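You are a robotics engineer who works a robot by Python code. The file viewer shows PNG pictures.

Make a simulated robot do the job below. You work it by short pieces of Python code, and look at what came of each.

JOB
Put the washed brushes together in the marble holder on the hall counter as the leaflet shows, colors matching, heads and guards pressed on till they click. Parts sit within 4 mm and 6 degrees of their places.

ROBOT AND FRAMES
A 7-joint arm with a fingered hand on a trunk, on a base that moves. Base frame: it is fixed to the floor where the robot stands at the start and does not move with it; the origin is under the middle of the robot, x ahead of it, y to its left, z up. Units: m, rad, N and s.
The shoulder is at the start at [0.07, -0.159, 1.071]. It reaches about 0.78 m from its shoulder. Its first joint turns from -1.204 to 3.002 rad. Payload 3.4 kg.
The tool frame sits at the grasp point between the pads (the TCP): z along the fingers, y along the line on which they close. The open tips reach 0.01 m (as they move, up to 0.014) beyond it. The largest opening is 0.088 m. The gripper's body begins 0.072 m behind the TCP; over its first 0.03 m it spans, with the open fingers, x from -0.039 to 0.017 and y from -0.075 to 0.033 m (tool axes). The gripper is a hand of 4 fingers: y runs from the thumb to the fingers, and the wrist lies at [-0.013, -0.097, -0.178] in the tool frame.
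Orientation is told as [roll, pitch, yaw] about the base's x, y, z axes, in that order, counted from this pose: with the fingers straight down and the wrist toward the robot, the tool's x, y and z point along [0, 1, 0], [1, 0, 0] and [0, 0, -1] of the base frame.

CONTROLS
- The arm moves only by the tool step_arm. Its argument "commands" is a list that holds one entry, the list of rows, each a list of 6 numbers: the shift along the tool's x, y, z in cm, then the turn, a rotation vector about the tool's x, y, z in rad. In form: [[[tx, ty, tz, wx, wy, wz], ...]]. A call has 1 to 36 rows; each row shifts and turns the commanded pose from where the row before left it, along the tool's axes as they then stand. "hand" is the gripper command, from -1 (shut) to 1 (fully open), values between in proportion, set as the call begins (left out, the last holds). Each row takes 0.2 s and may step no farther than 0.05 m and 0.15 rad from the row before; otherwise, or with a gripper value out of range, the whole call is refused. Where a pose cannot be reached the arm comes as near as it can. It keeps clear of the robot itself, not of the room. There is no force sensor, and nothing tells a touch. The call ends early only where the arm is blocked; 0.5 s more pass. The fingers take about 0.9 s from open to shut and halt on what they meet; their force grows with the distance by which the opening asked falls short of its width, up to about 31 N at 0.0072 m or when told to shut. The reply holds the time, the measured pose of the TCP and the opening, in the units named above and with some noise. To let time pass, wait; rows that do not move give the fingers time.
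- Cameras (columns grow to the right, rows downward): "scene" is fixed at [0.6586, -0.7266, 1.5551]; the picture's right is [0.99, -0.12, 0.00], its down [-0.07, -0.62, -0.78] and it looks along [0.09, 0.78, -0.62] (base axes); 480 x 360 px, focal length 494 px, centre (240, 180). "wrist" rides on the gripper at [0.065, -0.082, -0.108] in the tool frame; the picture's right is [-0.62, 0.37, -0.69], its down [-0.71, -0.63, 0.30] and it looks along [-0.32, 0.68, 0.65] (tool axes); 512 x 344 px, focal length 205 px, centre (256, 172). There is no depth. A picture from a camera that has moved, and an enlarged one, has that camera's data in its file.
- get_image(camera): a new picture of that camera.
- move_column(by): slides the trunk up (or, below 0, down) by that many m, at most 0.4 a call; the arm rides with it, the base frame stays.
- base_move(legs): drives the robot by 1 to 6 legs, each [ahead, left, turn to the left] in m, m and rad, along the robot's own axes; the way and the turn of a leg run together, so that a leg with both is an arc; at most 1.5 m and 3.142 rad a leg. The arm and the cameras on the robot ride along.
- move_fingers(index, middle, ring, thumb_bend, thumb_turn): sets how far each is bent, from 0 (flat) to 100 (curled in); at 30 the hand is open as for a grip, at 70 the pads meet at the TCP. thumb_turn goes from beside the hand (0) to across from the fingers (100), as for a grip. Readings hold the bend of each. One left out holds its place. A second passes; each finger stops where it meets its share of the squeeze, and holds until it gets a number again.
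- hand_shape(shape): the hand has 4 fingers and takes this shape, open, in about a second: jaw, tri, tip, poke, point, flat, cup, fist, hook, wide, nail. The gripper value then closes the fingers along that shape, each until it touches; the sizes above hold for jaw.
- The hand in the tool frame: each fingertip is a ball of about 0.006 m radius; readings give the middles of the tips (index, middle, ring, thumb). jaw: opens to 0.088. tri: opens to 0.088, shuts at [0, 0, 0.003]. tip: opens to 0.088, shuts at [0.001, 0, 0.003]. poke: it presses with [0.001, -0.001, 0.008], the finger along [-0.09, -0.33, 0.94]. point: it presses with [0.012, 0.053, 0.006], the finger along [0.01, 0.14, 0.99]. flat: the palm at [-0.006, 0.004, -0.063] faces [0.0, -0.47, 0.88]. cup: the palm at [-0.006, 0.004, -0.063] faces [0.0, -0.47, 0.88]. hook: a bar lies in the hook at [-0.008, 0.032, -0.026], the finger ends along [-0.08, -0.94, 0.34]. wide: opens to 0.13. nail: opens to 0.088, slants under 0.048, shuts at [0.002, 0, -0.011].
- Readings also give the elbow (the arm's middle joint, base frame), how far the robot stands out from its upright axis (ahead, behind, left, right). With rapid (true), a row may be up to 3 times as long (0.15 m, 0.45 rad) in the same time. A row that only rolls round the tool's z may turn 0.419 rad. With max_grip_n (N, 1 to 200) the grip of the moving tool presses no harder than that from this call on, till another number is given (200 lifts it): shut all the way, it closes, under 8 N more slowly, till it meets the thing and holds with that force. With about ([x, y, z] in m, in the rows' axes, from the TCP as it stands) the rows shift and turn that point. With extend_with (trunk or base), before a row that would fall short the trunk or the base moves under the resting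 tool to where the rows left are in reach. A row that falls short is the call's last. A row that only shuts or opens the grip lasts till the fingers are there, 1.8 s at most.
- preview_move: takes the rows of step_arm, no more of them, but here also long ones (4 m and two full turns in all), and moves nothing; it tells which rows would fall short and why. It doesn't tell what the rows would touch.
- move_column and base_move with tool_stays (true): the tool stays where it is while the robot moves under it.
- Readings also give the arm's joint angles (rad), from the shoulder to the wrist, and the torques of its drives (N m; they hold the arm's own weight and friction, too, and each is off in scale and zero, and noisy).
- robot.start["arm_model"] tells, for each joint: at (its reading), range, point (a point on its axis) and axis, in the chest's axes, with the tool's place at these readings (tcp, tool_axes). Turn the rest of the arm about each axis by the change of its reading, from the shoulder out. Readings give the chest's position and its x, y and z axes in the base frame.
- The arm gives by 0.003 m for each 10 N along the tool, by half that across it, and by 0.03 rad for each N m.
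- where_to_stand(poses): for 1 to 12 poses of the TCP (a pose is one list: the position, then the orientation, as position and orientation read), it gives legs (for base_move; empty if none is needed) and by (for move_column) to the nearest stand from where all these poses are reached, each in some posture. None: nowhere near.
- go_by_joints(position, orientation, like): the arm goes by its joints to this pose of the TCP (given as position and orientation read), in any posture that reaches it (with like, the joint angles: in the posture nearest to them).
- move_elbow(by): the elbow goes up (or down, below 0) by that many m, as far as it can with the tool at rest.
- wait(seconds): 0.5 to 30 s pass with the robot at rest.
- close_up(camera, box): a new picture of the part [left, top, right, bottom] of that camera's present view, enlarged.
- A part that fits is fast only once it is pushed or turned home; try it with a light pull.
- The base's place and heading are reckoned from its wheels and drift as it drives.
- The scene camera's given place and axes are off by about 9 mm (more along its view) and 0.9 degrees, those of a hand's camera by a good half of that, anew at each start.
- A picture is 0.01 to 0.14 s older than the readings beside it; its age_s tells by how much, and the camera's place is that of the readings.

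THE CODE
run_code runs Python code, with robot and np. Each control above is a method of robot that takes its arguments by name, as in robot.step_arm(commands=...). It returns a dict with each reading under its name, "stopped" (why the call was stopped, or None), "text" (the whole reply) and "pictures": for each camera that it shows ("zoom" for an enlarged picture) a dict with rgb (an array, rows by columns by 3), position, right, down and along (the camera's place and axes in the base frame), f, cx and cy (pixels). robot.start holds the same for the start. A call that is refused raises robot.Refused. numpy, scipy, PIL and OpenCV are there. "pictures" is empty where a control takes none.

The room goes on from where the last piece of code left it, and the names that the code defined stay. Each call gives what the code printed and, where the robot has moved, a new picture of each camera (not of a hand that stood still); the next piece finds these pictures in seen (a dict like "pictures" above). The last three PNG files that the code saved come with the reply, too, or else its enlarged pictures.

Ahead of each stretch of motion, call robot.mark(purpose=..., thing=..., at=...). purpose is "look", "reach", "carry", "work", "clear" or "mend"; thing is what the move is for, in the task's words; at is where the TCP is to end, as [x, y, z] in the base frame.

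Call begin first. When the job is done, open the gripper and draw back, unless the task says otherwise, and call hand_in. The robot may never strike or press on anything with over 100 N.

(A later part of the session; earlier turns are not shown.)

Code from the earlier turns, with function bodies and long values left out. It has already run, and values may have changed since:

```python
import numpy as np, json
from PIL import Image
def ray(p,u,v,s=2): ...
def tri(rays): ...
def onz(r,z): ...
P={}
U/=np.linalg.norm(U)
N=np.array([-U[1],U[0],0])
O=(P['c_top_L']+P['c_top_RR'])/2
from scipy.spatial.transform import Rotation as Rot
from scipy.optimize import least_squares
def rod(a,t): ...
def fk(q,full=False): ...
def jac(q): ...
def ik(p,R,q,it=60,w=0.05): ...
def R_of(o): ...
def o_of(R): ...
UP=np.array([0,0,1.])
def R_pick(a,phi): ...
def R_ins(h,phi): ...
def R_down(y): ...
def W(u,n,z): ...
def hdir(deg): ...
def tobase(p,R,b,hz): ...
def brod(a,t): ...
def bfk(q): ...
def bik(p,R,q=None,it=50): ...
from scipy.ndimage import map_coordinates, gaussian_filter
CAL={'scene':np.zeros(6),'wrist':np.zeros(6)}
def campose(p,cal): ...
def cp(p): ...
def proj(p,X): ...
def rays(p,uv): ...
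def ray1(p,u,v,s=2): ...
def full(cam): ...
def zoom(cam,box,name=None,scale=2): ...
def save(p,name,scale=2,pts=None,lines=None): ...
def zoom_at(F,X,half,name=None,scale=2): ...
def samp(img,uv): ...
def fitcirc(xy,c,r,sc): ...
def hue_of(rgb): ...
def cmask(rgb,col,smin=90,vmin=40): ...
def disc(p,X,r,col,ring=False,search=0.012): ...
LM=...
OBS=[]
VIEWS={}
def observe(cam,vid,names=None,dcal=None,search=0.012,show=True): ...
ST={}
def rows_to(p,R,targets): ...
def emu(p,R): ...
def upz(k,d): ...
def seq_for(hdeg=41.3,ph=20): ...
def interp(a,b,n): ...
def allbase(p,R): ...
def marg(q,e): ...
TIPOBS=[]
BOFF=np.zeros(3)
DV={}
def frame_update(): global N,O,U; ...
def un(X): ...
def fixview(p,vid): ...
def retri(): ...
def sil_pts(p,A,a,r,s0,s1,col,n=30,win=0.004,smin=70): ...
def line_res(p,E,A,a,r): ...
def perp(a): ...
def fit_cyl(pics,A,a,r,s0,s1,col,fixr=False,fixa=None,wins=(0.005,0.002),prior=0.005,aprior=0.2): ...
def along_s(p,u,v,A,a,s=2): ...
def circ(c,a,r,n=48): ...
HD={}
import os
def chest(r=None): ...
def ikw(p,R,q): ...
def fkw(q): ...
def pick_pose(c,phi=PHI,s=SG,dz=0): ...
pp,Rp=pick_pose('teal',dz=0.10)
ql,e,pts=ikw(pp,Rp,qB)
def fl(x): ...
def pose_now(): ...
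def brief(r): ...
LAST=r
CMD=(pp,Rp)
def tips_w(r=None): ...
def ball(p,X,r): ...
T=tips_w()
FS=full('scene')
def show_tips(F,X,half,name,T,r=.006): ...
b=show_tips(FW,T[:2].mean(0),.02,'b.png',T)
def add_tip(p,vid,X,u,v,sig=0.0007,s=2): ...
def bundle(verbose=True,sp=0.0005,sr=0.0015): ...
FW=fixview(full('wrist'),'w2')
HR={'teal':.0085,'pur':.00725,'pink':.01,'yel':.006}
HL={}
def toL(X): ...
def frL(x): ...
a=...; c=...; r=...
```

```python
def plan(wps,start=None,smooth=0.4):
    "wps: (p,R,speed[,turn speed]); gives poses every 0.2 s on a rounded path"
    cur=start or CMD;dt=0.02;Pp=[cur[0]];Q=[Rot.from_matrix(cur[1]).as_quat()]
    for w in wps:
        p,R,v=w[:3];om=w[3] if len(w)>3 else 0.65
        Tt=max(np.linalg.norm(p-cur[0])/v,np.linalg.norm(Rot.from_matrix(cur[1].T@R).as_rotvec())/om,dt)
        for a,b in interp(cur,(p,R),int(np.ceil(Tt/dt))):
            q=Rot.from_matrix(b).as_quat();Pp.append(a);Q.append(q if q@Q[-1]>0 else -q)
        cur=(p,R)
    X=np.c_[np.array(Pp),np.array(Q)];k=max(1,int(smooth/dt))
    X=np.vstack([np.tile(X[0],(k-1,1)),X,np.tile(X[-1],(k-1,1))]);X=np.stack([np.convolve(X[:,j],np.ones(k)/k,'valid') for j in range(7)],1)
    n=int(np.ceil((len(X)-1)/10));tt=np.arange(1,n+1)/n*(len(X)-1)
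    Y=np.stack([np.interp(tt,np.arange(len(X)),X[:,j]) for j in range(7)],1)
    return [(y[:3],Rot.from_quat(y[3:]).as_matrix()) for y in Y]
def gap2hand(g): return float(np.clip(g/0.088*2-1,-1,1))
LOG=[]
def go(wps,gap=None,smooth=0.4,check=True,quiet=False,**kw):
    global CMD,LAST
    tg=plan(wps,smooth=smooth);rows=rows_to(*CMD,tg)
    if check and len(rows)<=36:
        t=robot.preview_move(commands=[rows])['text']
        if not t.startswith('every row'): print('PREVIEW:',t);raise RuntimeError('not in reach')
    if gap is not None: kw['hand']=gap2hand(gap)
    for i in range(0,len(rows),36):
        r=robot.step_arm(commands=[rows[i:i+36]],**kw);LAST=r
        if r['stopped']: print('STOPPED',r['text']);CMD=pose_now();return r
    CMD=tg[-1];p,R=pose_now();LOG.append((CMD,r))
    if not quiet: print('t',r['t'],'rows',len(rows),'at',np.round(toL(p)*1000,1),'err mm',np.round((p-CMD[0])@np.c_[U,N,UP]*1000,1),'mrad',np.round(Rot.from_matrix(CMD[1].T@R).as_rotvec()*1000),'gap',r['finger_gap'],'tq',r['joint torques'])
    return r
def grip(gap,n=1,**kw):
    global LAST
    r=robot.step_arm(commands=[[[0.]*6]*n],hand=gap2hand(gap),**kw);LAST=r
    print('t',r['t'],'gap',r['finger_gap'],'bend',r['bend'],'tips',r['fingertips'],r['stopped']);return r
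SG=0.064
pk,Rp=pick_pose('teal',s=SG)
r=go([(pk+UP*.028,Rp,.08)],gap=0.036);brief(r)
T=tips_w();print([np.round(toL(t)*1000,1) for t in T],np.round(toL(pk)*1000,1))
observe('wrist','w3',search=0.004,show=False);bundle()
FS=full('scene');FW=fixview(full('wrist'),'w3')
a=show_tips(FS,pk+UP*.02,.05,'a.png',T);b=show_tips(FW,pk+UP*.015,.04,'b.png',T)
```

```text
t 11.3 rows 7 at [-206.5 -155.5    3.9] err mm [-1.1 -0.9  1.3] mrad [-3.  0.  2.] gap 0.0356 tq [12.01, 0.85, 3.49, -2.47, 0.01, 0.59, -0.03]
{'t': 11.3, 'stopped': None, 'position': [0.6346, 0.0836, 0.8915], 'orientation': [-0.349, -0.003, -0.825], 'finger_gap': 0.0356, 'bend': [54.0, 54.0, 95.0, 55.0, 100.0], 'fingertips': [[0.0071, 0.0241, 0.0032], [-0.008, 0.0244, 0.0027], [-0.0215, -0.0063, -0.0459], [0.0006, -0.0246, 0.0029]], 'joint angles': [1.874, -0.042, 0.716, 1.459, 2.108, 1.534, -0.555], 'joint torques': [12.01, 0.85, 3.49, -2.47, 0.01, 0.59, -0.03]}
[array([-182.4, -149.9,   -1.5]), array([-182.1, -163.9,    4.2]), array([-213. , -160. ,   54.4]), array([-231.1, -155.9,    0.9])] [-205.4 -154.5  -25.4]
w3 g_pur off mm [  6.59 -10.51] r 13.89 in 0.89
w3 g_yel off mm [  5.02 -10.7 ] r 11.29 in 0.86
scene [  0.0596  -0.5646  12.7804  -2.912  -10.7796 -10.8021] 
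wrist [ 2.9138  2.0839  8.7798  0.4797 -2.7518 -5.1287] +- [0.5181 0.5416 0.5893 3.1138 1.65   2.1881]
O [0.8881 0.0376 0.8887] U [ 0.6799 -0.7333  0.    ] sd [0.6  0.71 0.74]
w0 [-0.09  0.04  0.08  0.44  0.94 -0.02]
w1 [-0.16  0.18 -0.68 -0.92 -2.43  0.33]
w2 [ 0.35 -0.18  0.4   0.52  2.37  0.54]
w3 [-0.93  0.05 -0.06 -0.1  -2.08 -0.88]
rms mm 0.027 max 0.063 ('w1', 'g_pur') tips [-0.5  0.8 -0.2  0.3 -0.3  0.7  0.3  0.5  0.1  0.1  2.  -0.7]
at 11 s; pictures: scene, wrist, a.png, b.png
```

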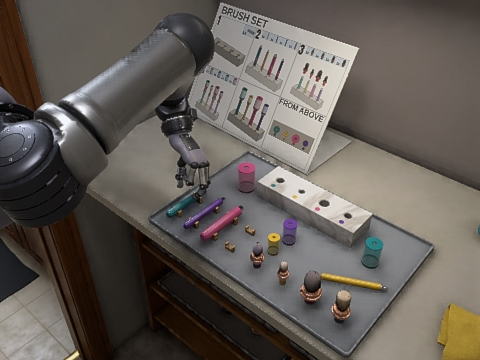

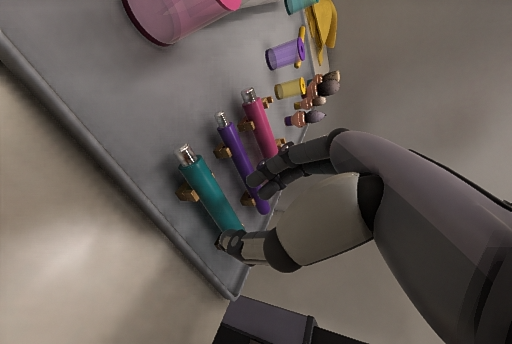

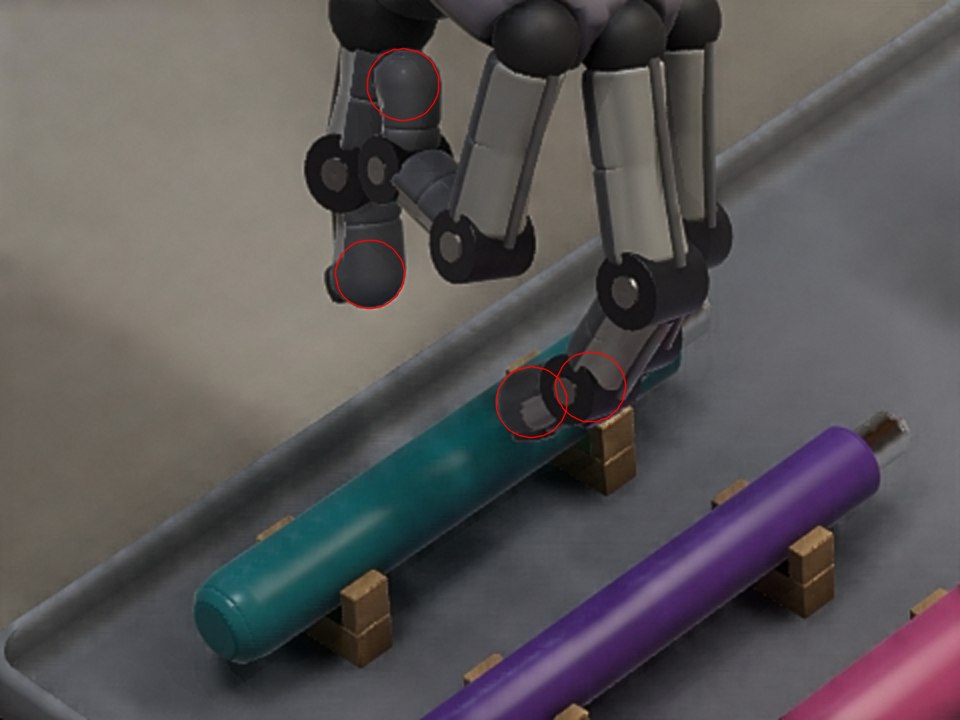

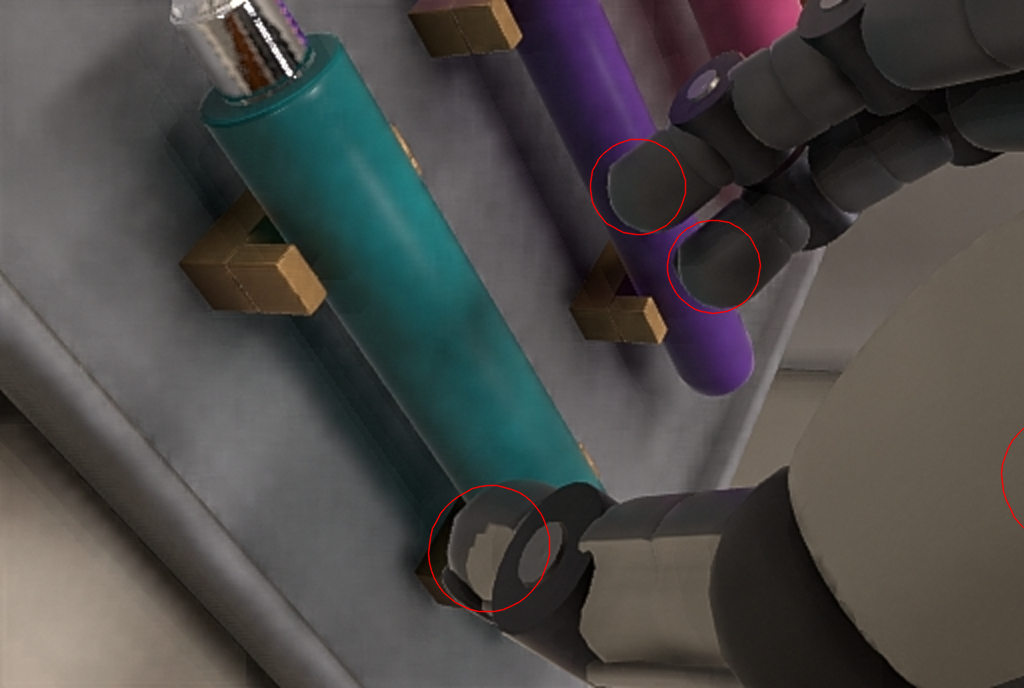

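```python
add_tip(a,'S',T[3],370,273);add_tip(a,'S',T[1],532,402);add_tip(a,'S',T[2],403,87,.001)
add_tip(b,'w3',T[0],654,187,.001);add_tip(b,'w3',T[1],723,265,.001);add_tip(b,'w3',T[3],507,545,.001)
bundle()
_p=robot.start['pictures']['wrist'];_o,_R=campose(_p,np.zeros(6));_Rt=R_of(robot.start['orientation'])
print('mount from start',_Rt.T@(_o-np.array(robot.start['position'])),'\n',(_Rt.T@_R).T)
_p=VIEWS['w3'];_o,_R=campose(_p,np.zeros(6));_Rt=pose_now()[1]
print('mount now',_Rt.T@(_o-pose_now()[0]),'\n',(_Rt.T@_R).T)
MT=_Rt.T@(_o-pose_now()[0]);MR=_Rt.T@_R
def tcp_vis(F):
    o,R=cp(F);Rn=R@Rot.from_rotvec(CAL['wrist'][3:]).as_matrix().T;on=o-Rn@CAL['wrist'][:3];Rt=Rn@MR.T;return on-Rt@MT,Rt
FW=fixview(full('wrist'),'w3');pv,Rv=tcp_vis(FW)
print('vis',toL(pv)*1000,'cmd',toL(CMD[0])*1000,'read',toL(pose_now()[0])*1000)
def handle_L(c):
    A=frL(HL[c][0]);a=frL(HL[c][1])-A;return A,a/np.linalg.norm(a)
A,a_=handle_L('teal');p3=zoom_at(FW,A+a_*.07,.04);p3['dcal']=FW['dcal']
A2,a2,r2,info,Es=fit_cyl([ST['h_teal'],p3],A,a_,.0085,.012,.1,'teal');print(toL(A2+a2*.064)*1000,toL(A+a_*.064)*1000,r2,info)
save(p3,'a.png',2,pts=Es[1][:,:2],lines=[proj(p3,circ(A+a_*s_,a_,.0085)) for s_ in(.105,.064)])
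for i in range(3):
    r=robot.get_image(camera='wrist');print(r['pictures']['wrist']['position'],r['pictures']['wrist']['along'])
```

```text
scene [ -0.7301  -1.1084  13.3768  -3.6185 -10.1544  -9.8657] 
wrist [ 1.8771  2.0429  8.7798 -0.1081 -2.0154 -4.4311] +- [0.5237 0.5168 0.5675 3.0278 1.6066 2.0896]
O [0.8879 0.0379 0.8881] U [ 0.6792 -0.7339  0.    ] sd [0.53 0.68 0.62]
w0 [-0.09  0.04  0.09  0.28  0.92 -0.18]
w1 [-0.1   0.12 -0.48 -0.56 -1.84  0.32]
w2 [ 0.48 -0.2   0.34  0.38  1.96  0.55]
w3 [-0.9   0.06 -0.07 -0.1  -2.04 -0.83]
rms mm 0.025 max 0.061 ('w3', 'g_yel') tips [-0.5  0.7 -0.1  0.3 -0.3  0.6  1.6  0.4  1.4 -0.1  3.4 -0.7  0.1  0.2  0.1 -0.   0.1 -0.5 -2.4 -0.  -1.5  0.2 -1.9  0.4]
mount from start [ 0.0656 -0.0814 -0.1083] 
 [[-0.6192  0.3678 -0.6938]
 [-0.7144 -0.6305  0.3034]
 [-0.3258  0.6835  0.6532]]
mount now [ 0.0642 -0.082  -0.1078] 
 [[-0.6183  0.3695 -0.6937]
 [-0.7169 -0.6269  0.3051]
 [-0.3222  0.6859  0.6525]]
vis [-206.1154 -154.5075    2.4351] cmd [-204.4562 -153.9614    2.0734] read [-205.579  -154.8961    3.4023]
[-203.6012 -154.5232  -24.3703] [-205.3852 -154.5246  -25.4196] 0.008041836508942472 [(30, 3, 52), (14, 22, 38)]
[0.6502 0.21   0.9706] [ 0.0802 -0.8618 -0.5009]
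[0.6502 0.21   0.9706] [ 0.0802 -0.8618 -0.5009]
[0.6502 0.21   0.9706] [ 0.0802 -0.8618 -0.5009]
at 11 s; pictures: a.png
```

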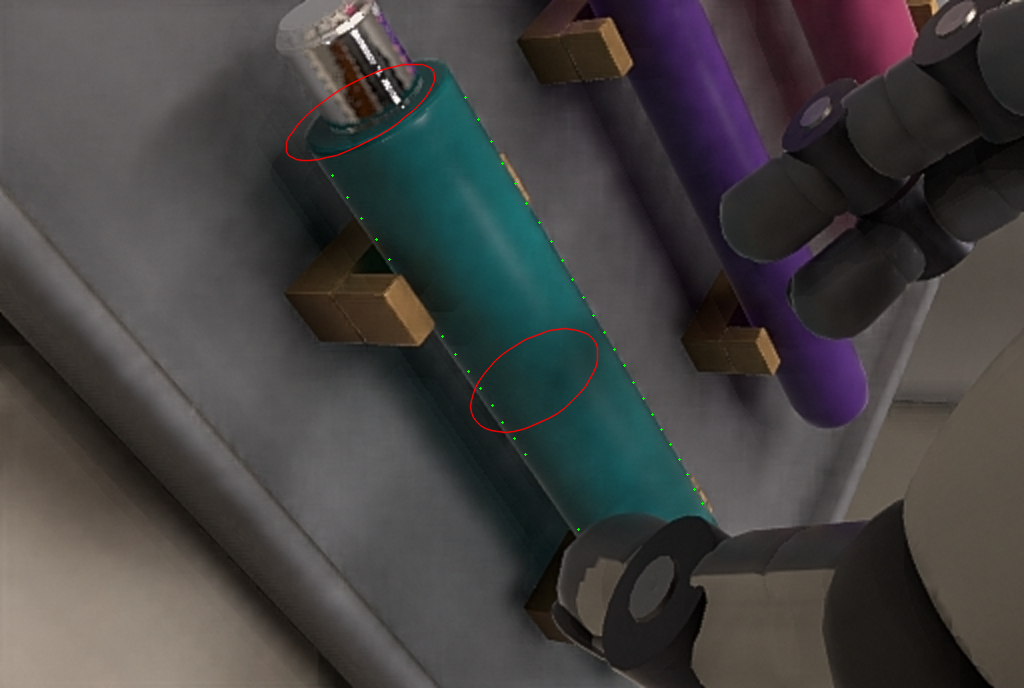

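```python
def grad_pts(p,A,a,r,s0,s1,col=None,n=24,win=0.001,gmin=4,avg=0.0012):
    "strongest edge near each silhouette, profiles averaged a little along the axis"
    img=p['rgb'].astype(float);o,R=cp(p);out=[];H,Wd=img.shape[:2]
    for s in np.linspace(s0,s1,n):
        c=A+a*s;w=np.cross(a,c-o);w/=np.linalg.norm(w);v=np.cross(w,a);D=abs((c-o)@v);rs=r/np.sqrt(max(1e-3,1-(r/D)**2))
        for sg in(1,-1):
            e=proj(p,c+sg*w*np.array([[rs-win],[rs+win]]));L=np.linalg.norm(e[1]-e[0]);m=int(L*3)+24;ex=4/L*2*win
            tt=np.linspace(rs-win-ex,rs+win+ex,m);ss=np.linspace(-avg,avg,7)
            uv=proj(p,(c+sg*w*tt[None,:,None]+a*ss[:,None,None]).reshape(-1,3)).reshape(7,m,2)
            if uv.min()<1 or uv[...,0].max()>Wd-1 or uv[...,1].max()>H-1:continue
            pr=samp(img,uv).mean(0)
            if col:
                ins=samp(img,proj(p,c+sg*w*np.linspace(max(0,r-win-.003),r-win*.8,10)[:,None])).astype(np.uint8)
                if cmask(ins[None],col,55,10).mean()<0.6:continue
            g=np.linalg.norm(gaussian_filter(pr,(2.0,0),order=(1,0)),axis=1)*3;j=12+np.argmax(g[12:-12])
            if g[j]<gmin or g[j]<g[j-1] or g[j]<g[j+1]:continue
            t=j+0.5*(g[j-1]-g[j+1])/(g[j-1]-2*g[j]+g[j+1]-1e-9)
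            out.append(np.r_[proj(p,c+sg*w*np.interp(t,np.arange(m),tt)),sg,s])
    return np.array(out).reshape(-1,4)
def fit_cyl(pics,A,a,r,segs,col,fixr=True,wins=(0.005,0.0012,0.0006),prior=0.005,aprior=0.2):
    "segs: per picture (s0,s1), or one pair for all"
    if np.ndim(segs[0])==0: segs=[segs]*len(pics)
    A0=A.copy();a0=a.copy();b1,b2=perp(a0);sm=np.mean(segs);x=np.array([0,0,0,0,r]);r0=r
    def un_(x):
        aa=a0+x[2]*b1+x[3]*b2;aa/=np.linalg.norm(aa);return A0+a0*sm+x[0]*b1+x[1]*b2-aa*sm,aa,x[4]
    for win in wins:
        Es=[(sil_pts if win>0.0019 else grad_pts)(p,*un_(x),*sg,col,win=win) for p,sg in zip(pics,segs)]
        def f(x):
            return np.concatenate([line_res(p,E,*un_(x))/0.0001 for p,E in zip(pics,Es) if len(E)]+[x[:2]/prior,x[2:4]/aprior,[(x[4]-r0)/(0.000003 if fixr else 0.002)]])
        s=least_squares(f,x,x_scale=[1e-3,1e-3,1e-2,1e-2,1e-3],loss='soft_l1');s=least_squares(f,s.x,x_scale=[1e-3,1e-3,1e-2,1e-2,1e-3],loss='cauchy');x=s.x
    A,a,r=un_(x);info=[]
    for p,E in zip(pics,Es):
        e=np.abs(line_res(p,E,A,a,r))<0.00015 if len(E) else np.zeros(0,bool);info.append((int((e&(E[:,2]>0)).sum()),int((e&(E[:,2]<0)).sum()),len(E)))
    return A,a,r,info,Es
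LOBS=[]
def add_line(p,vid,c,A,a,wins=(0.005,0.0012,0.0006)):
    A2,a2,r2,info,Es=fit_cyl([p],A,a,HR[c],(.012,.1),c,wins=wins,prior=0.002,aprior=0.03,fixr=False);E=Es[0]
    if len(E)==0:return
    E=E[np.abs(line_res(p,E,A2,a2,r2))<0.00015]
    if len(E)<8:return
    LOBS.append((vid,c,np.c_[(E[:,0]-p['cx'])/p['f'],(E[:,1]-p['cy'])/p['f'],np.ones(len(E))],E[:,2]));print(vid,c,info,round(r2*1000,2));return E
def zf(F,X,half):
    p=zoom_at(F,X,half)
    if p is not None:p['dcal']=F.get('dcal',0)
    return p
for c in HL:
    A,a_=handle_L(c);add_line(ST['h_'+c],'S',c,A,a_);add_line(fixview(ST['w0_h_'+c],'w0'),'w0',c,A,a_)
    p=zf(FW,A+a_*.06,.045)
    if p is not None and c!='yel':E=add_line(p,'w3',c,A,a_)
A,a_=handle_L('yel');add_line(fixview(p3y,'w2'),'w2','yel',A,a_) if 'p3y' in dir() else None
HP={c:np.r_[HL[c][0][:2],HL[c][1][:2],HL[c][0][2]] for c in HL}
def bundle(verbose=True,sp=0.0008,sr=0.0015):
    names=list(LM);hs=list(HP);vids=[v for v in VIEWS if v!='S' and any(o[0]==v for o in OBS+LOBS)]
    nl=15+3*len(names);nh=nl+5*len(hs)
    H0={c:np.r_[frL(np.r_[HP[c][:2],HP[c][4]]),frL(np.r_[HP[c][2:4],HP[c][4]])[:2]] for c in hs}
    x0=np.r_[CAL['scene'],CAL['wrist'],BOFF,np.ravel([LM[k] for k in names]),np.ravel([H0[c] for c in hs]),np.ravel([DV.get(v,np.zeros(6)) for v in vids])]
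    nom={v:campose(VIEWS[v],np.zeros(6)) for v in vids+['S']}
    def unpack(x):
        return x[:6],x[6:12],x[12:15],dict(zip(names,x[15:nl].reshape(-1,3))),dict(zip(hs,x[nl:nh].reshape(-1,5))),dict(zip(vids,x[nh:].reshape(-1,6)))
    def pose(v,cs,cw,bo,dv):
        o,R=nom[v];c=cs if v=='S' else cw+dv[v]
        o,R=o+R@c[:3],R@Rot.from_rotvec(c[3:]).as_matrix()
        if v=='w0':
            Rz=rod(UP,bo[2]);o=Rz@o+np.r_[bo[:2],0];R=Rz@R
        return o,R
    def res(x,det=False):
        cs,cw,bo,L,Hh,dv=unpack(x);Ps={v:pose(v,cs,cw,bo,dv) for v in vids+['S']};r=[];rt=[];rl=[]
        for v,k,uv in OBS:
            o,R=Ps[v];c=(L[k]-o)@R;r.append((c[:2]/c[2]-uv)*c[2]/0.0001)
        for v,X,uv,sg in TIPOBS:
            o,R=Ps[v];c=(X-o)@R
            if v!='S':o,R=nom[v];o,R=o+R@cw[:3],R@Rot.from_rotvec(cw[3:]).as_matrix();c=(X-o)@R
            rt.append((c[:2]/c[2]-uv)*c[2]/(sg*1.6))
        for v,c,d,sg in LOBS:
            o,R=Ps[v];h=Hh[c];a=np.r_[h[3:5]-h[:2],0];w=np.cross(a,d@R.T);w/=np.linalg.norm(w,axis=1)[:,None];rl.append((sg*(w@(o-h[:3]))-HR[c])/0.0004)
        if det:return np.array(r)*0.1,np.ravel(rt),[round(np.sqrt((e**2).mean())*.4,2) for e in rl]
        r=r+rt+rl+[cs/np.array([.008,.008,.012,.012,.012,.012]),cw/np.array([.004,.004,.005,.007,.007,.007]),bo/np.array([.02,.02,.03])]
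        r+=[dv[v]/np.array([sp]*3+[sr]*3) for v in vids]+[[(L[k][2]-L['dot_teal'][2])/0.0001 for k in ['dot_yel','dot_pink','dot_pur']]]
        r+=[(L[k]-LM[k])/0.05 for k in names]+[(Hh[c]-H0[c])/0.02 for c in hs]
        return np.concatenate(r)
    s=least_squares(res,x0,x_scale=1e-3,loss='soft_l1',f_scale=2.5,max_nfev=12)
    cs,cw,bo,L,Hh,dv=unpack(s.x);CAL['scene']=cs;CAL['wrist']=cw;BOFF[:]=bo;LM.update(L);DV.update(dv)
    sd=np.sqrt(np.diag(np.linalg.inv(s.jac.T@s.jac)));frame_update()
    for c in hs:
        A=toL(Hh[c][:3]);B=toL(np.r_[Hh[c][3:5],Hh[c][2]]);a=(B-A)/np.linalg.norm(B-A);A=A+a*((HL[c][0]-A)@a);HL[c]=(A,A+a*.105);HP[c]=np.r_[A[:2],HL[c][1][:2],A[2]]
    if verbose:
        print('scene',cs*1000,'\nwrist',cw*1000,'+-',sd[6:12]*1000)
        print('O',O,'U',U,'sd',np.round(sd[15:18]*1000,2))
        for v in vids[-4:]:print(v,np.round(dv[v]*1000,2))
        e,rt,rl=res(s.x,True);print('rms mm',np.sqrt((e**2).mean()).round(3),'max',np.abs(e).max().round(3),OBS[np.abs(e).max(1).argmax()][:2],'tips',np.round(rt,1),'lines',np.array(rl))
bundle()
for c in HL:print(c,np.round(HL[c][0]*1000,1),np.round(HL[c][1]*1000,1))
MT=np.array([.0649,-.0818,-.108]);u_,_,v_=np.linalg.svd(np.array([[-0.6188,0.3687,-0.6938],[-0.7157,-0.6287,0.3042],[-0.324,0.6847,0.6528]]).T);MR=u_@v_
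FW=fixview(full('wrist'),'w3');pv,Rv=tcp_vis(FW)
print('vis',toL(pv)*1000,'cmd',toL(CMD[0])*1000,'read',toL(pose_now()[0])*1000,'fk',toL(fkw(LAST['joint angles'])[0])*1000)
```

```text
S teal [(24, 18, 42)] 8.39
w0 teal [(9, 19, 47)] 8.35
S pur [(24, 17, 43)] 7.22
w0 pur [(15, 20, 44)] 7.23
w3 pur [(16, 11, 36)] 6.85
S pink [(24, 19, 44)] 9.82
w0 pink [(17, 23, 45)] 9.79
w3 pink [(3, 16, 20)] 10.4
S yel [(24, 4, 32)] 7.26
w0 yel [(24, 23, 48)] 6.0
scene [-0.3201 -0.3737  7.2003 -2.9873 -9.8715 -9.8865] 
wrist [ 1.8954  2.1138  7.4001  0.446  -1.0989 -3.0518] +- [0.6213 0.6362 0.7088 3.4001 1.4876 2.2208]
O [0.8893 0.0374 0.8879] U [ 0.679  -0.7342  0.    ] sd [0.57 0.82 0.71]
w0 [-0.24  0.11  0.22  0.27  0.82 -0.15]
w1 [ 0.96  0.14 -0.76 -0.12 -0.39 -0.36]
w2 [ 0.59 -0.4   1.    0.03  0.45  0.41]
w3 [-2.34  0.64 -0.74 -0.37 -1.15 -0.  ]
rms mm 0.024 max 0.059 ('w3', 'g_yel') tips [-0.1  0.6 -0.2  0.1 -0.1  0.6  0.7  0.4  0.6 -0.   2.4 -1.1  0.2 -0.  -0.  -0.3  0.1 -0.3 -1.6 -0.  -1.1  0.  -1.1 -0. ] lines [0.07 0.11 0.04 0.1  0.28 0.13 0.16 0.43 0.95 0.05]
teal [-205.8 -218.5  -26.3] [-205.9 -113.5  -26.3]
pur [-155.4 -218.7  -27.3] [-155.5 -113.7  -27.3]
pink [-105.1 -218.9  -24.7] [-105.2 -113.9  -24.7]
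yel [ 118.1 -136.6  -36.3] [211.7 -88.9 -36.3]
vis [-208.7152 -155.4099    1.8344] cmd [-205.7186 -154.7339    2.3201] read [-206.8411 -155.669     3.6489] fk [-205.9083 -155.9735    2.8314]
at 11 s; pictures: 128_zoom.png, 129_zoom.png, 130_zoom.png
```

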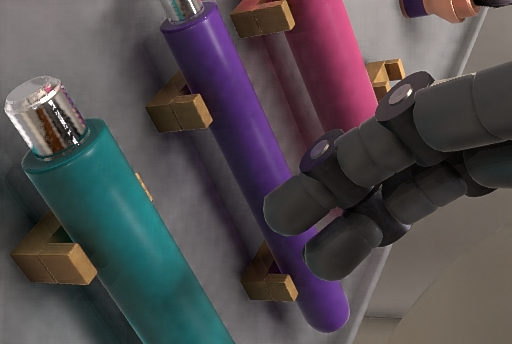

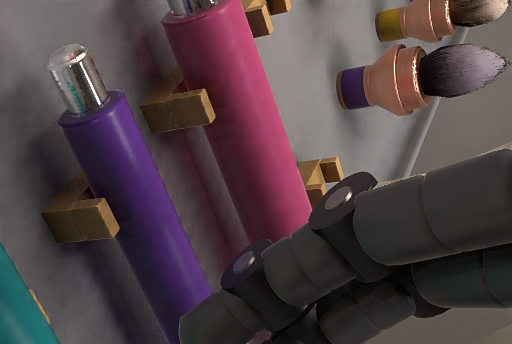

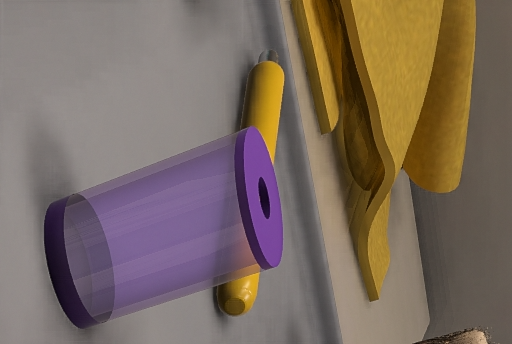

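```python
LOBS[:]=[o for o in LOBS if (o[0],o[1]) not in [('S','yel'),('w3','pink'),('w3','pur')]]
tgt=CMD[0]+U*.001+N*.0005-UP*.0275
r=go([(tgt,CMD[1],.05)])
r=grip(0,max_grip_n=22)
T=tips_w();print([np.round(toL(t)*1000,1) for t in T]);print(LAST['joint torques'],toL(pose_now()[0])*1000)
FS=full('scene');FW=full('wrist')
a=show_tips(FS,tgt+UP*.01,.04,'a.png',T);b=show_tips(FW,tgt,.035,'b.png',T)
```

```text
t 12.7 rows 5 at [-205.4 -153.6  -24.6] err mm [-0.6  0.6  0.6] mrad [-3.  0.  2.] gap 0.0356 tq [11.31, 0.42, 3.01, -2.24, -0.1, 0.43, -0.05]
t 14.5 gap 0.0099 bend [67.0, 66.0, 99.0, 64.0, 100.0] tips [[0.0069, 0.0086, 0.0035], [-0.0046, 0.011, 0.0013], [-0.0206, -0.0052, -0.0511], [0.0003, -0.0133, 0.0018]] None
[array([-196.7, -148.8,  -30. ]), array([-194.3, -158.8,  -24. ]), array([-210.8, -155.9,   30.7]), array([-218.6, -154.4,  -26.2])]
[11.84, 0.98, 3.29, -2.23, -0.12, 0.28, 0.0] [-205.3474 -154.0538  -24.3511]
at 15 s; pictures: scene, wrist, a.png, b.png
```

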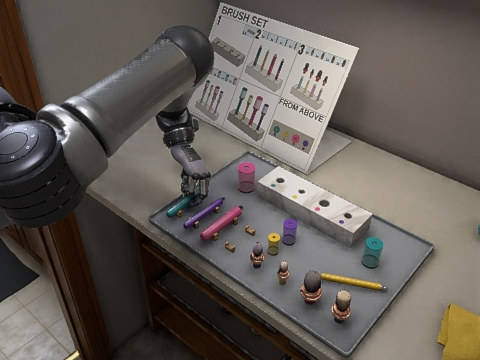

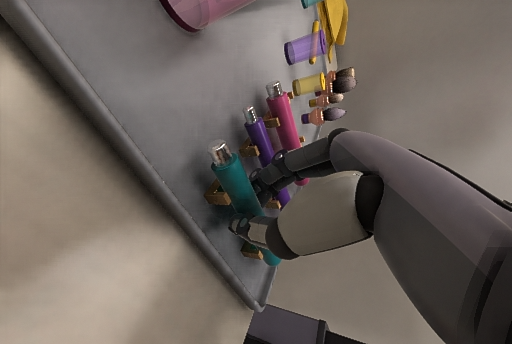

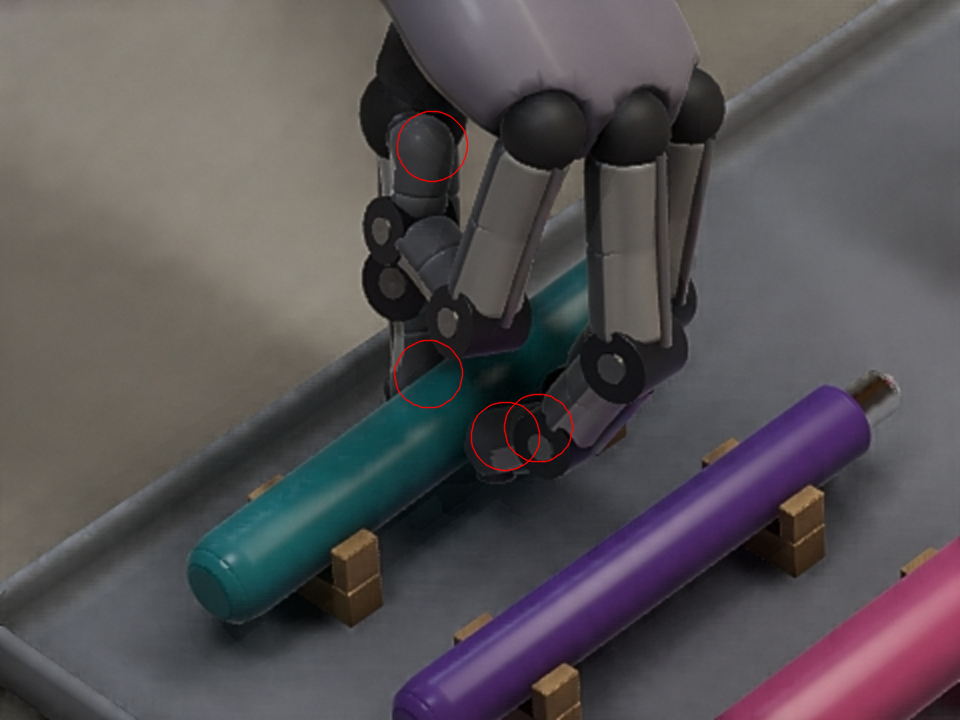

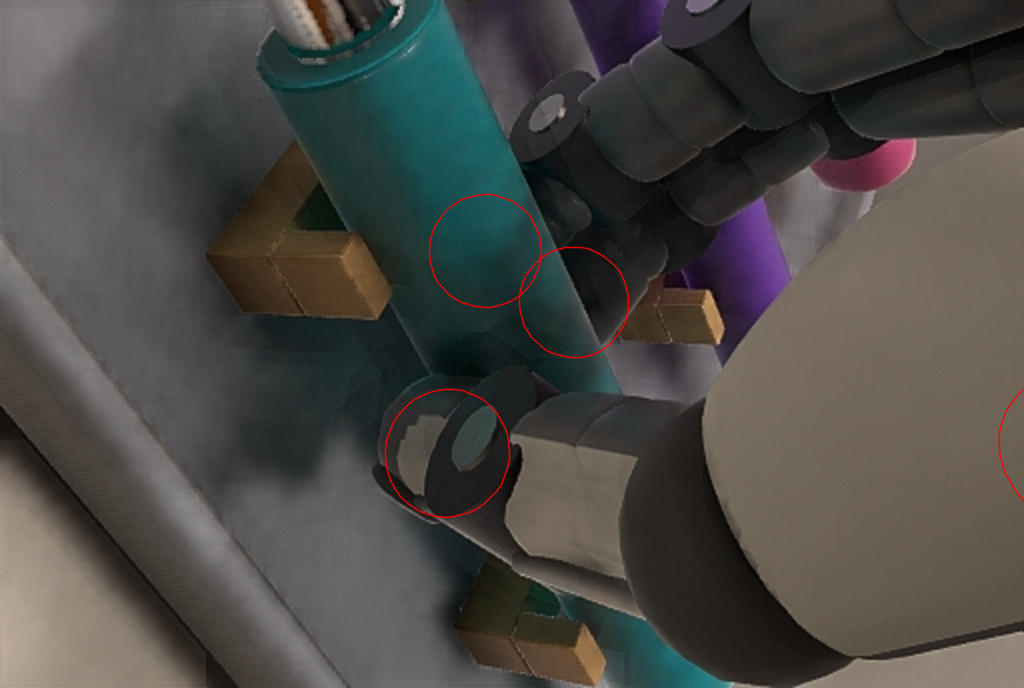

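```python
def show_fit(pics,Es,A,a,r,names=('a.png','b.png'),ss=(0.003,.105)):
    for p,E,nm in zip(pics,Es,names): save(p,nm,2,pts=E[:,:2] if len(E) else None,lines=[proj(p,circ(A+a*s_,a,r)) for s_ in ss])
A,a_=handle_L('teal');A=A+UP*.003
pics=[zf(FS,A+a_*.055,.04),zf(FW,A+a_*.07,.05)]
A2,a2,r2,info,Es=fit_cyl(pics,A,a_,.0084,[(.008,.1),(.065,.102)],'teal',wins=(.007,.004,.0012,.0006),prior=.01)
print(toL(A2)*1000,toL(A2+a2*.105)*1000,info)
p,R=pose_now();print('in tool: at grasp',R.T@(A2+a2*.064-p)*1000,'axis',R.T@a2)
show_fit(pics,Es,A2,a2,r2)
```

```text
[-204.6151 -218.483   -25.9584] [-206.827  -113.5474  -23.0211] [(7, 9, 28), (6, 23, 41)]
in tool: at grasp [-0.5034 -0.6154 -0.0137] axis [ 0.9292 -0.0205 -0.369 ]
at 15 s; pictures: a.png, b.png
```

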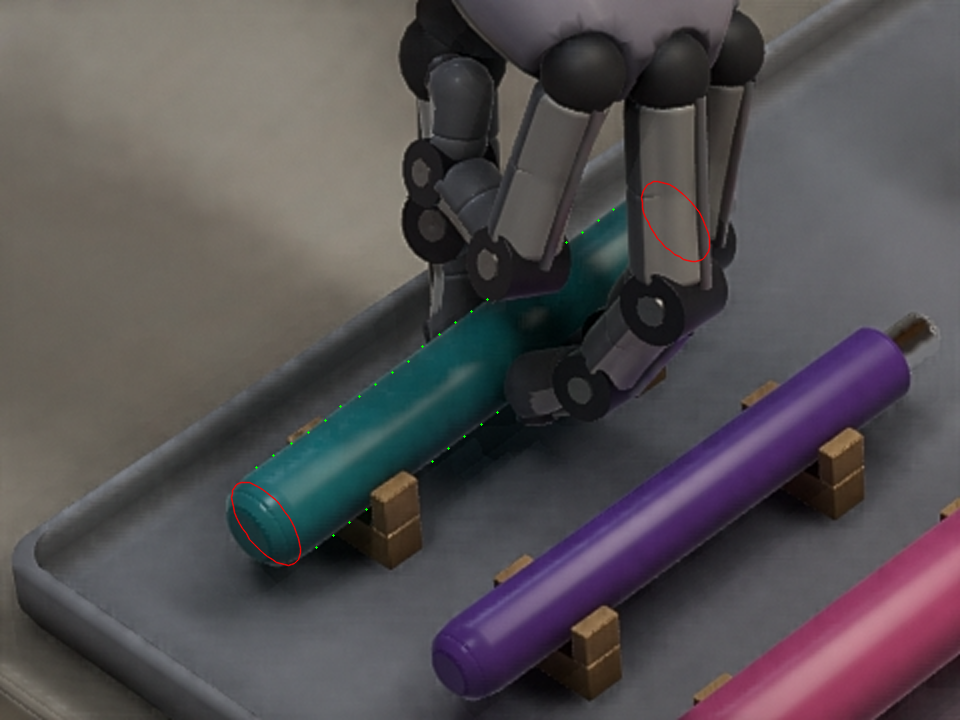

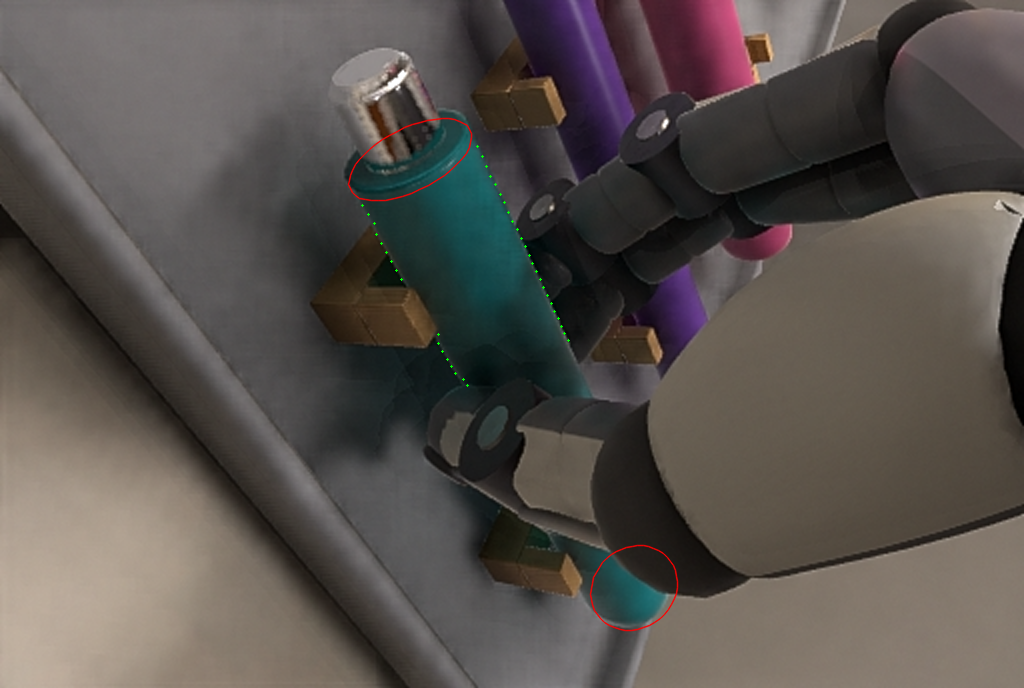

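```python
# holes: measure their centres and sizes in the scene close-ups
HOLE={}
for c in ['teal','yel','pink','pur']:
    HOLE[c]=toL(LM['dot_'+c]+N*.0253)*[1,0,0]
tiles=[]
for c in HOLE:
    p=ST['hole_'+c];X=frL(HOLE[c]);save(p,'t.png',3,lines=[proj(p,circ(X,UP,HR[c]+.0025)),proj(p,circ(X-UP*.002,UP,HR[c]+.0005))]);im=np.array(Image.open('t.png'));tiles.append(im[390:690,520:920])
os.remove('t.png');Image.fromarray(np.hstack(tiles)).save('c.png')
robot.mark(purpose='carry',thing='teal handle',at=fl(frL(HOLE['teal'])+UP*.034))
r=go([(CMD[0]+UP*.05,CMD[1],.09)]);print(r['fingertips'])
A3=A2+UP*.05;FS=full('scene');FW=full('wrist')
pics=[zf(FS,A3+a2*.055,.04),zf(FW,A3+a2*.07,.05)]
A3,a3,r2,info,Es=fit_cyl(pics,A3,a2,.0084,[(.008,.1),(.065,.102)],'teal',wins=(.007,.004,.0012,.0006),prior=.01)
print(toL(A3)*1000,toL(A3+a3*.105)*1000,info)
p,R=pose_now();print('in tool: at grasp',R.T@(A3+a3*.064-p)*1000,'axis',R.T@a3)
show_fit(pics,Es,A3,a3,r2)
```

```text
t 16.0 rows 5 at [-204.2 -155.    25.7] err mm [ 0.5 -0.8  0.9] mrad [-2.  1.  0.] gap 0.0096 tq [12.08, 1.41, 3.63, -2.14, 0.01, 0.59, -0.04]
[[0.0066, 0.0101, 0.0039], [-0.0044, 0.0105, 0.0024], [-0.0215, -0.0045, -0.0556], [0.0011, -0.0118, 0.002]]
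[-204.6938 -218.198    20.698 ] [-205.992  -113.7562   31.4325] [(13, 13, 34), (10, 18, 47)]
in tool: at grasp [-0.0762 -1.3037 -1.5623] axis [ 0.9002 -0.0117 -0.4353]
at 16 s; pictures: scene, wrist, c.png, a.png, b.png
```

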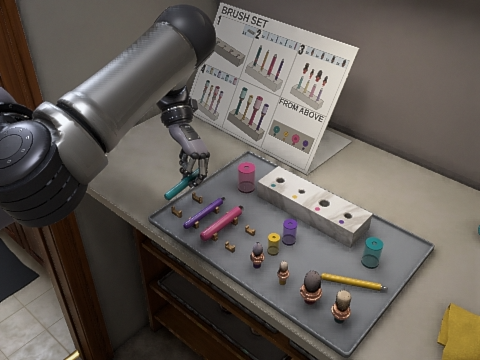

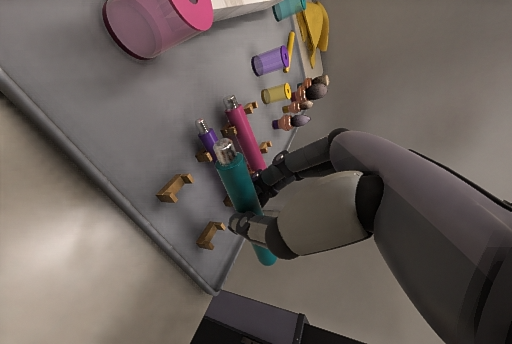

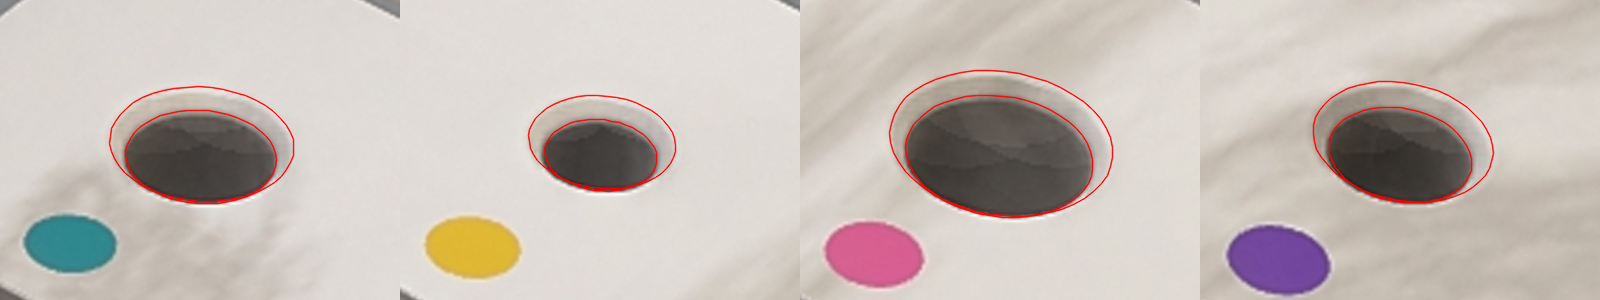

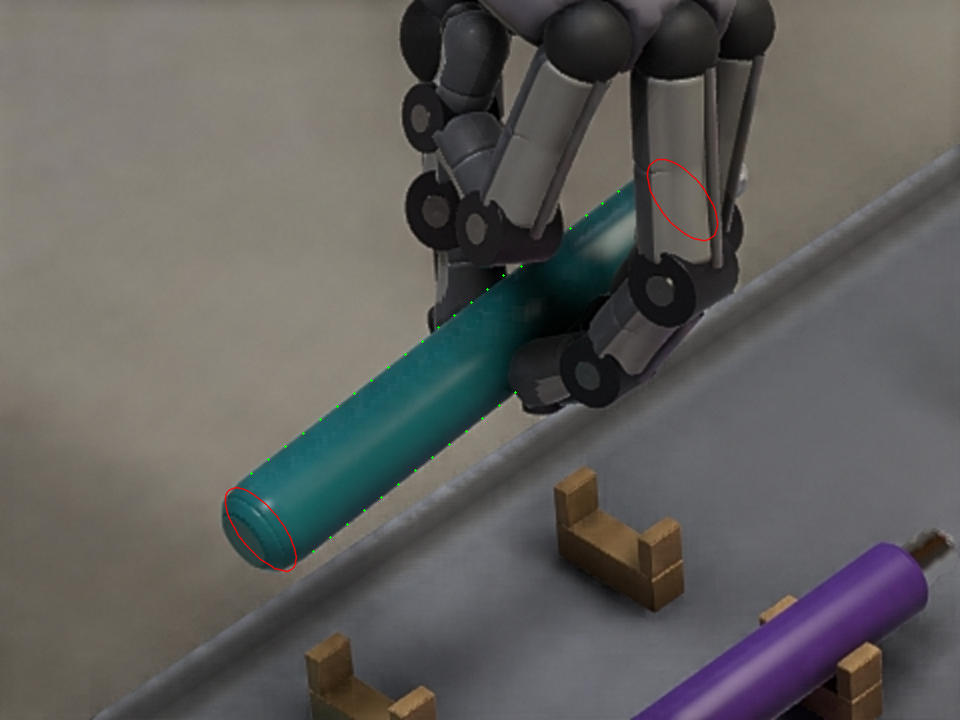

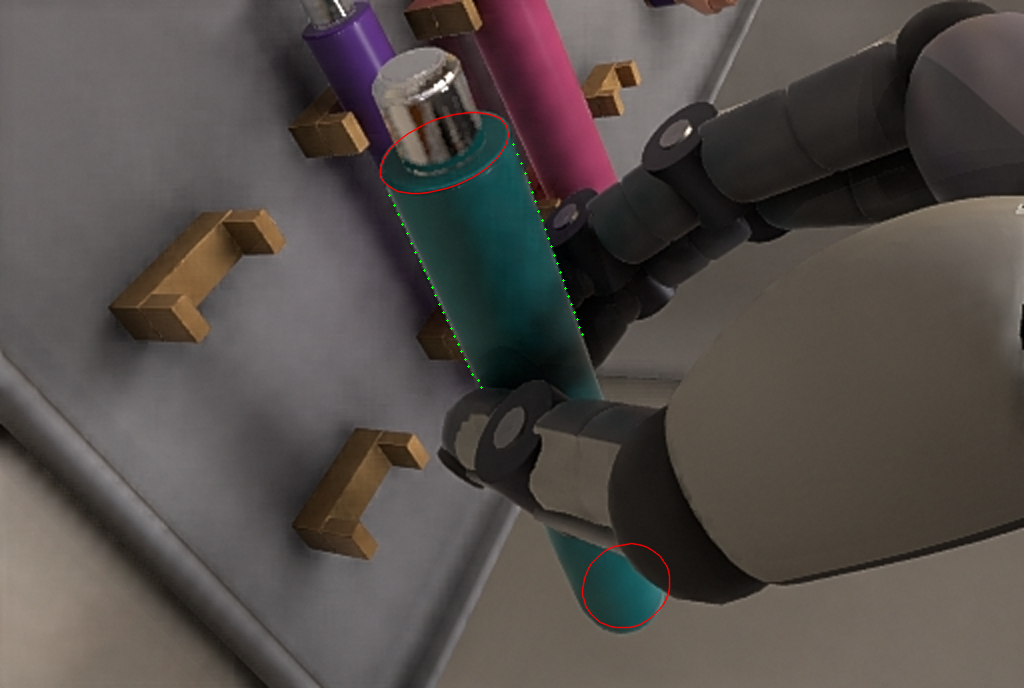

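```python
for c in HOLE: HOLE[c]=toL(LM['dot_'+c]+N*.0251)*[1,0,0]
def hn(deg): return np.cos(np.radians(deg))*N+np.sin(np.radians(deg))*U
def upright(At,at,B,h):
    "tool pose that puts the held part's point At at B with its axis at upright and the fingers heading h"
    zt=np.array([0,0,1.]);ht=zt-at*(zt@at);ht/=np.linalg.norm(ht)
    R=np.c_[UP,h,np.cross(UP,h)]@np.c_[at,ht,np.cross(at,ht)].T
    return B-R@At,R
def intool(A,a,pose=None):
    p,R=pose or CMD;return R.T@(A-p),R.T@a
def between(a,b,t,dz=0,tr=None):
    tr=t if tr is None else tr;rv=Rot.from_matrix(a[1].T@b[1]).as_rotvec();return a[0]+(b[0]-a[0])*t+UP*dz,a[1]@Rot.from_rotvec(rv*tr).as_matrix()
At,at=intool(A3,a3);HH=hn(10)
tg=upright(At,at,frL(HOLE['teal'])+UP*.012,HH)
r=go([(*between(CMD,tg,.35,.028,.45),.15),(*between(CMD,tg,.8,.022,.92),.15),(*tg,.08)]);print(r['fingertips'],r['joint angles'])
VN=[3]
def look(names=None,search=0.005,show=False):
    global FS,FW
    VN[0]+=1;vid='w%d'%VN[0];n=len(OBS);observe('wrist',vid,names=names,search=search,show=show)
    return vid
vid=look(show=True)
```

```text
t 19.8 rows 16 at [-84.1   1.3  75.7] err mm [-0.8 -0.9 -0.3] mrad [ 3. -1.  0.] gap 0.0097 tq [11.11, 1.56, 0.92, -2.4, -0.19, 0.66, -0.03]
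[[0.0077, 0.0099, 0.0024], [-0.0099, 0.0086, 0.0024], [-0.0215, -0.0045, -0.0556], [0.0053, -0.0101, 0.0014]] [2.068, -0.148, 0.283, 1.775, 1.223, 1.257, 0.934]
w4 dot_teal off mm [-2.43  1.38] r 5.46 in 1.00
w4 dot_yel not found None
w4 dot_pink not found None
w4 dot_pur not found None
w4 g_teal off mm [-4.56  5.48] r 15.64 in 0.96
w4 g_pur not found None
w4 g_yel not found None
at 20 s; pictures: scene, wrist, obs_wrist.png
```

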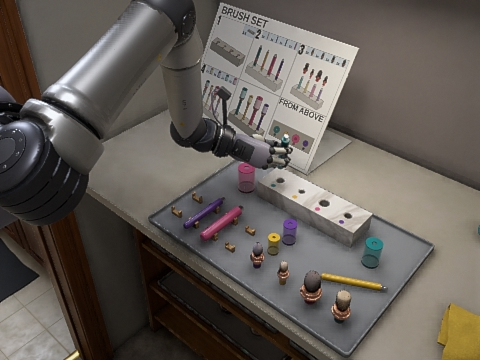

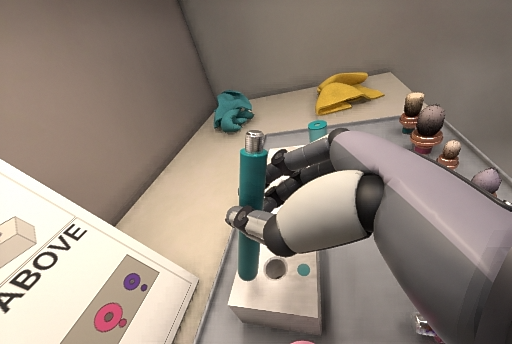

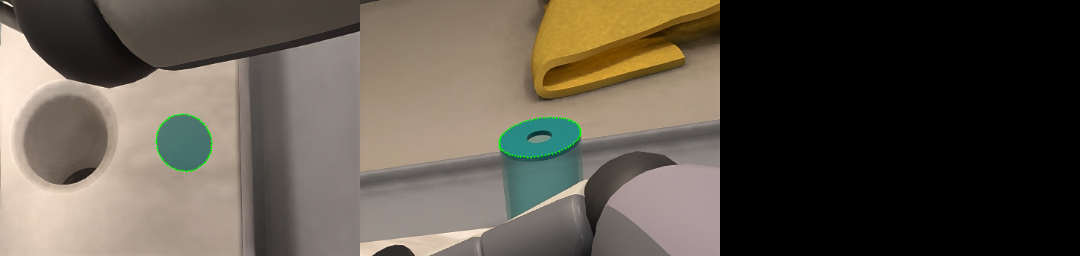

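```python
bundle()
FS=full('scene');FW=fixview(full('wrist'),'w4')
X=CMD[0]
a=zf(FS,X-UP*.01,.075);b=zf(FW,X-UP*.01,.075);save(a,'a.png');save(b,'b.png')
```

```text
scene [  2.769   -1.0044   7.5014  -3.5759 -13.0408 -12.498 ] 
wrist [ 1.3422  2.4293  7.8296  4.3938 -1.6322 -5.4961] +- [0.5879 0.5326 0.6309 2.0009 1.4926 1.7486]
O [0.8895 0.0389 0.8871] U [ 0.6824 -0.731   0.    ] sd [0.51 0.58 0.68]
w1 [ 0.77 -0.19 -0.96  0.1  -0.26 -0.37]
w2 [ 0.38 -0.03  0.51  0.18  0.52  0.7 ]
w3 [-2.02  0.33  0.03 -0.33 -1.61 -0.45]
w4 [-0.81 -0.52  0.01  0.85  0.12  0.53]
rms mm 0.021 max 0.052 ('S', 'g_pink') tips [ 0.1  0.3 -0.2 -0.  -0.   0.4  1.4  0.7  1.2  0.4  2.7 -0.7  0.3 -0.3  0.  -0.5  0.2 -0.5 -1.2  0.2 -0.7  0.3 -0.9  0.2] lines [0.06 0.1  0.03 0.07 0.12 0.16 0.03]
at 20 s; pictures: a.png, b.png
```

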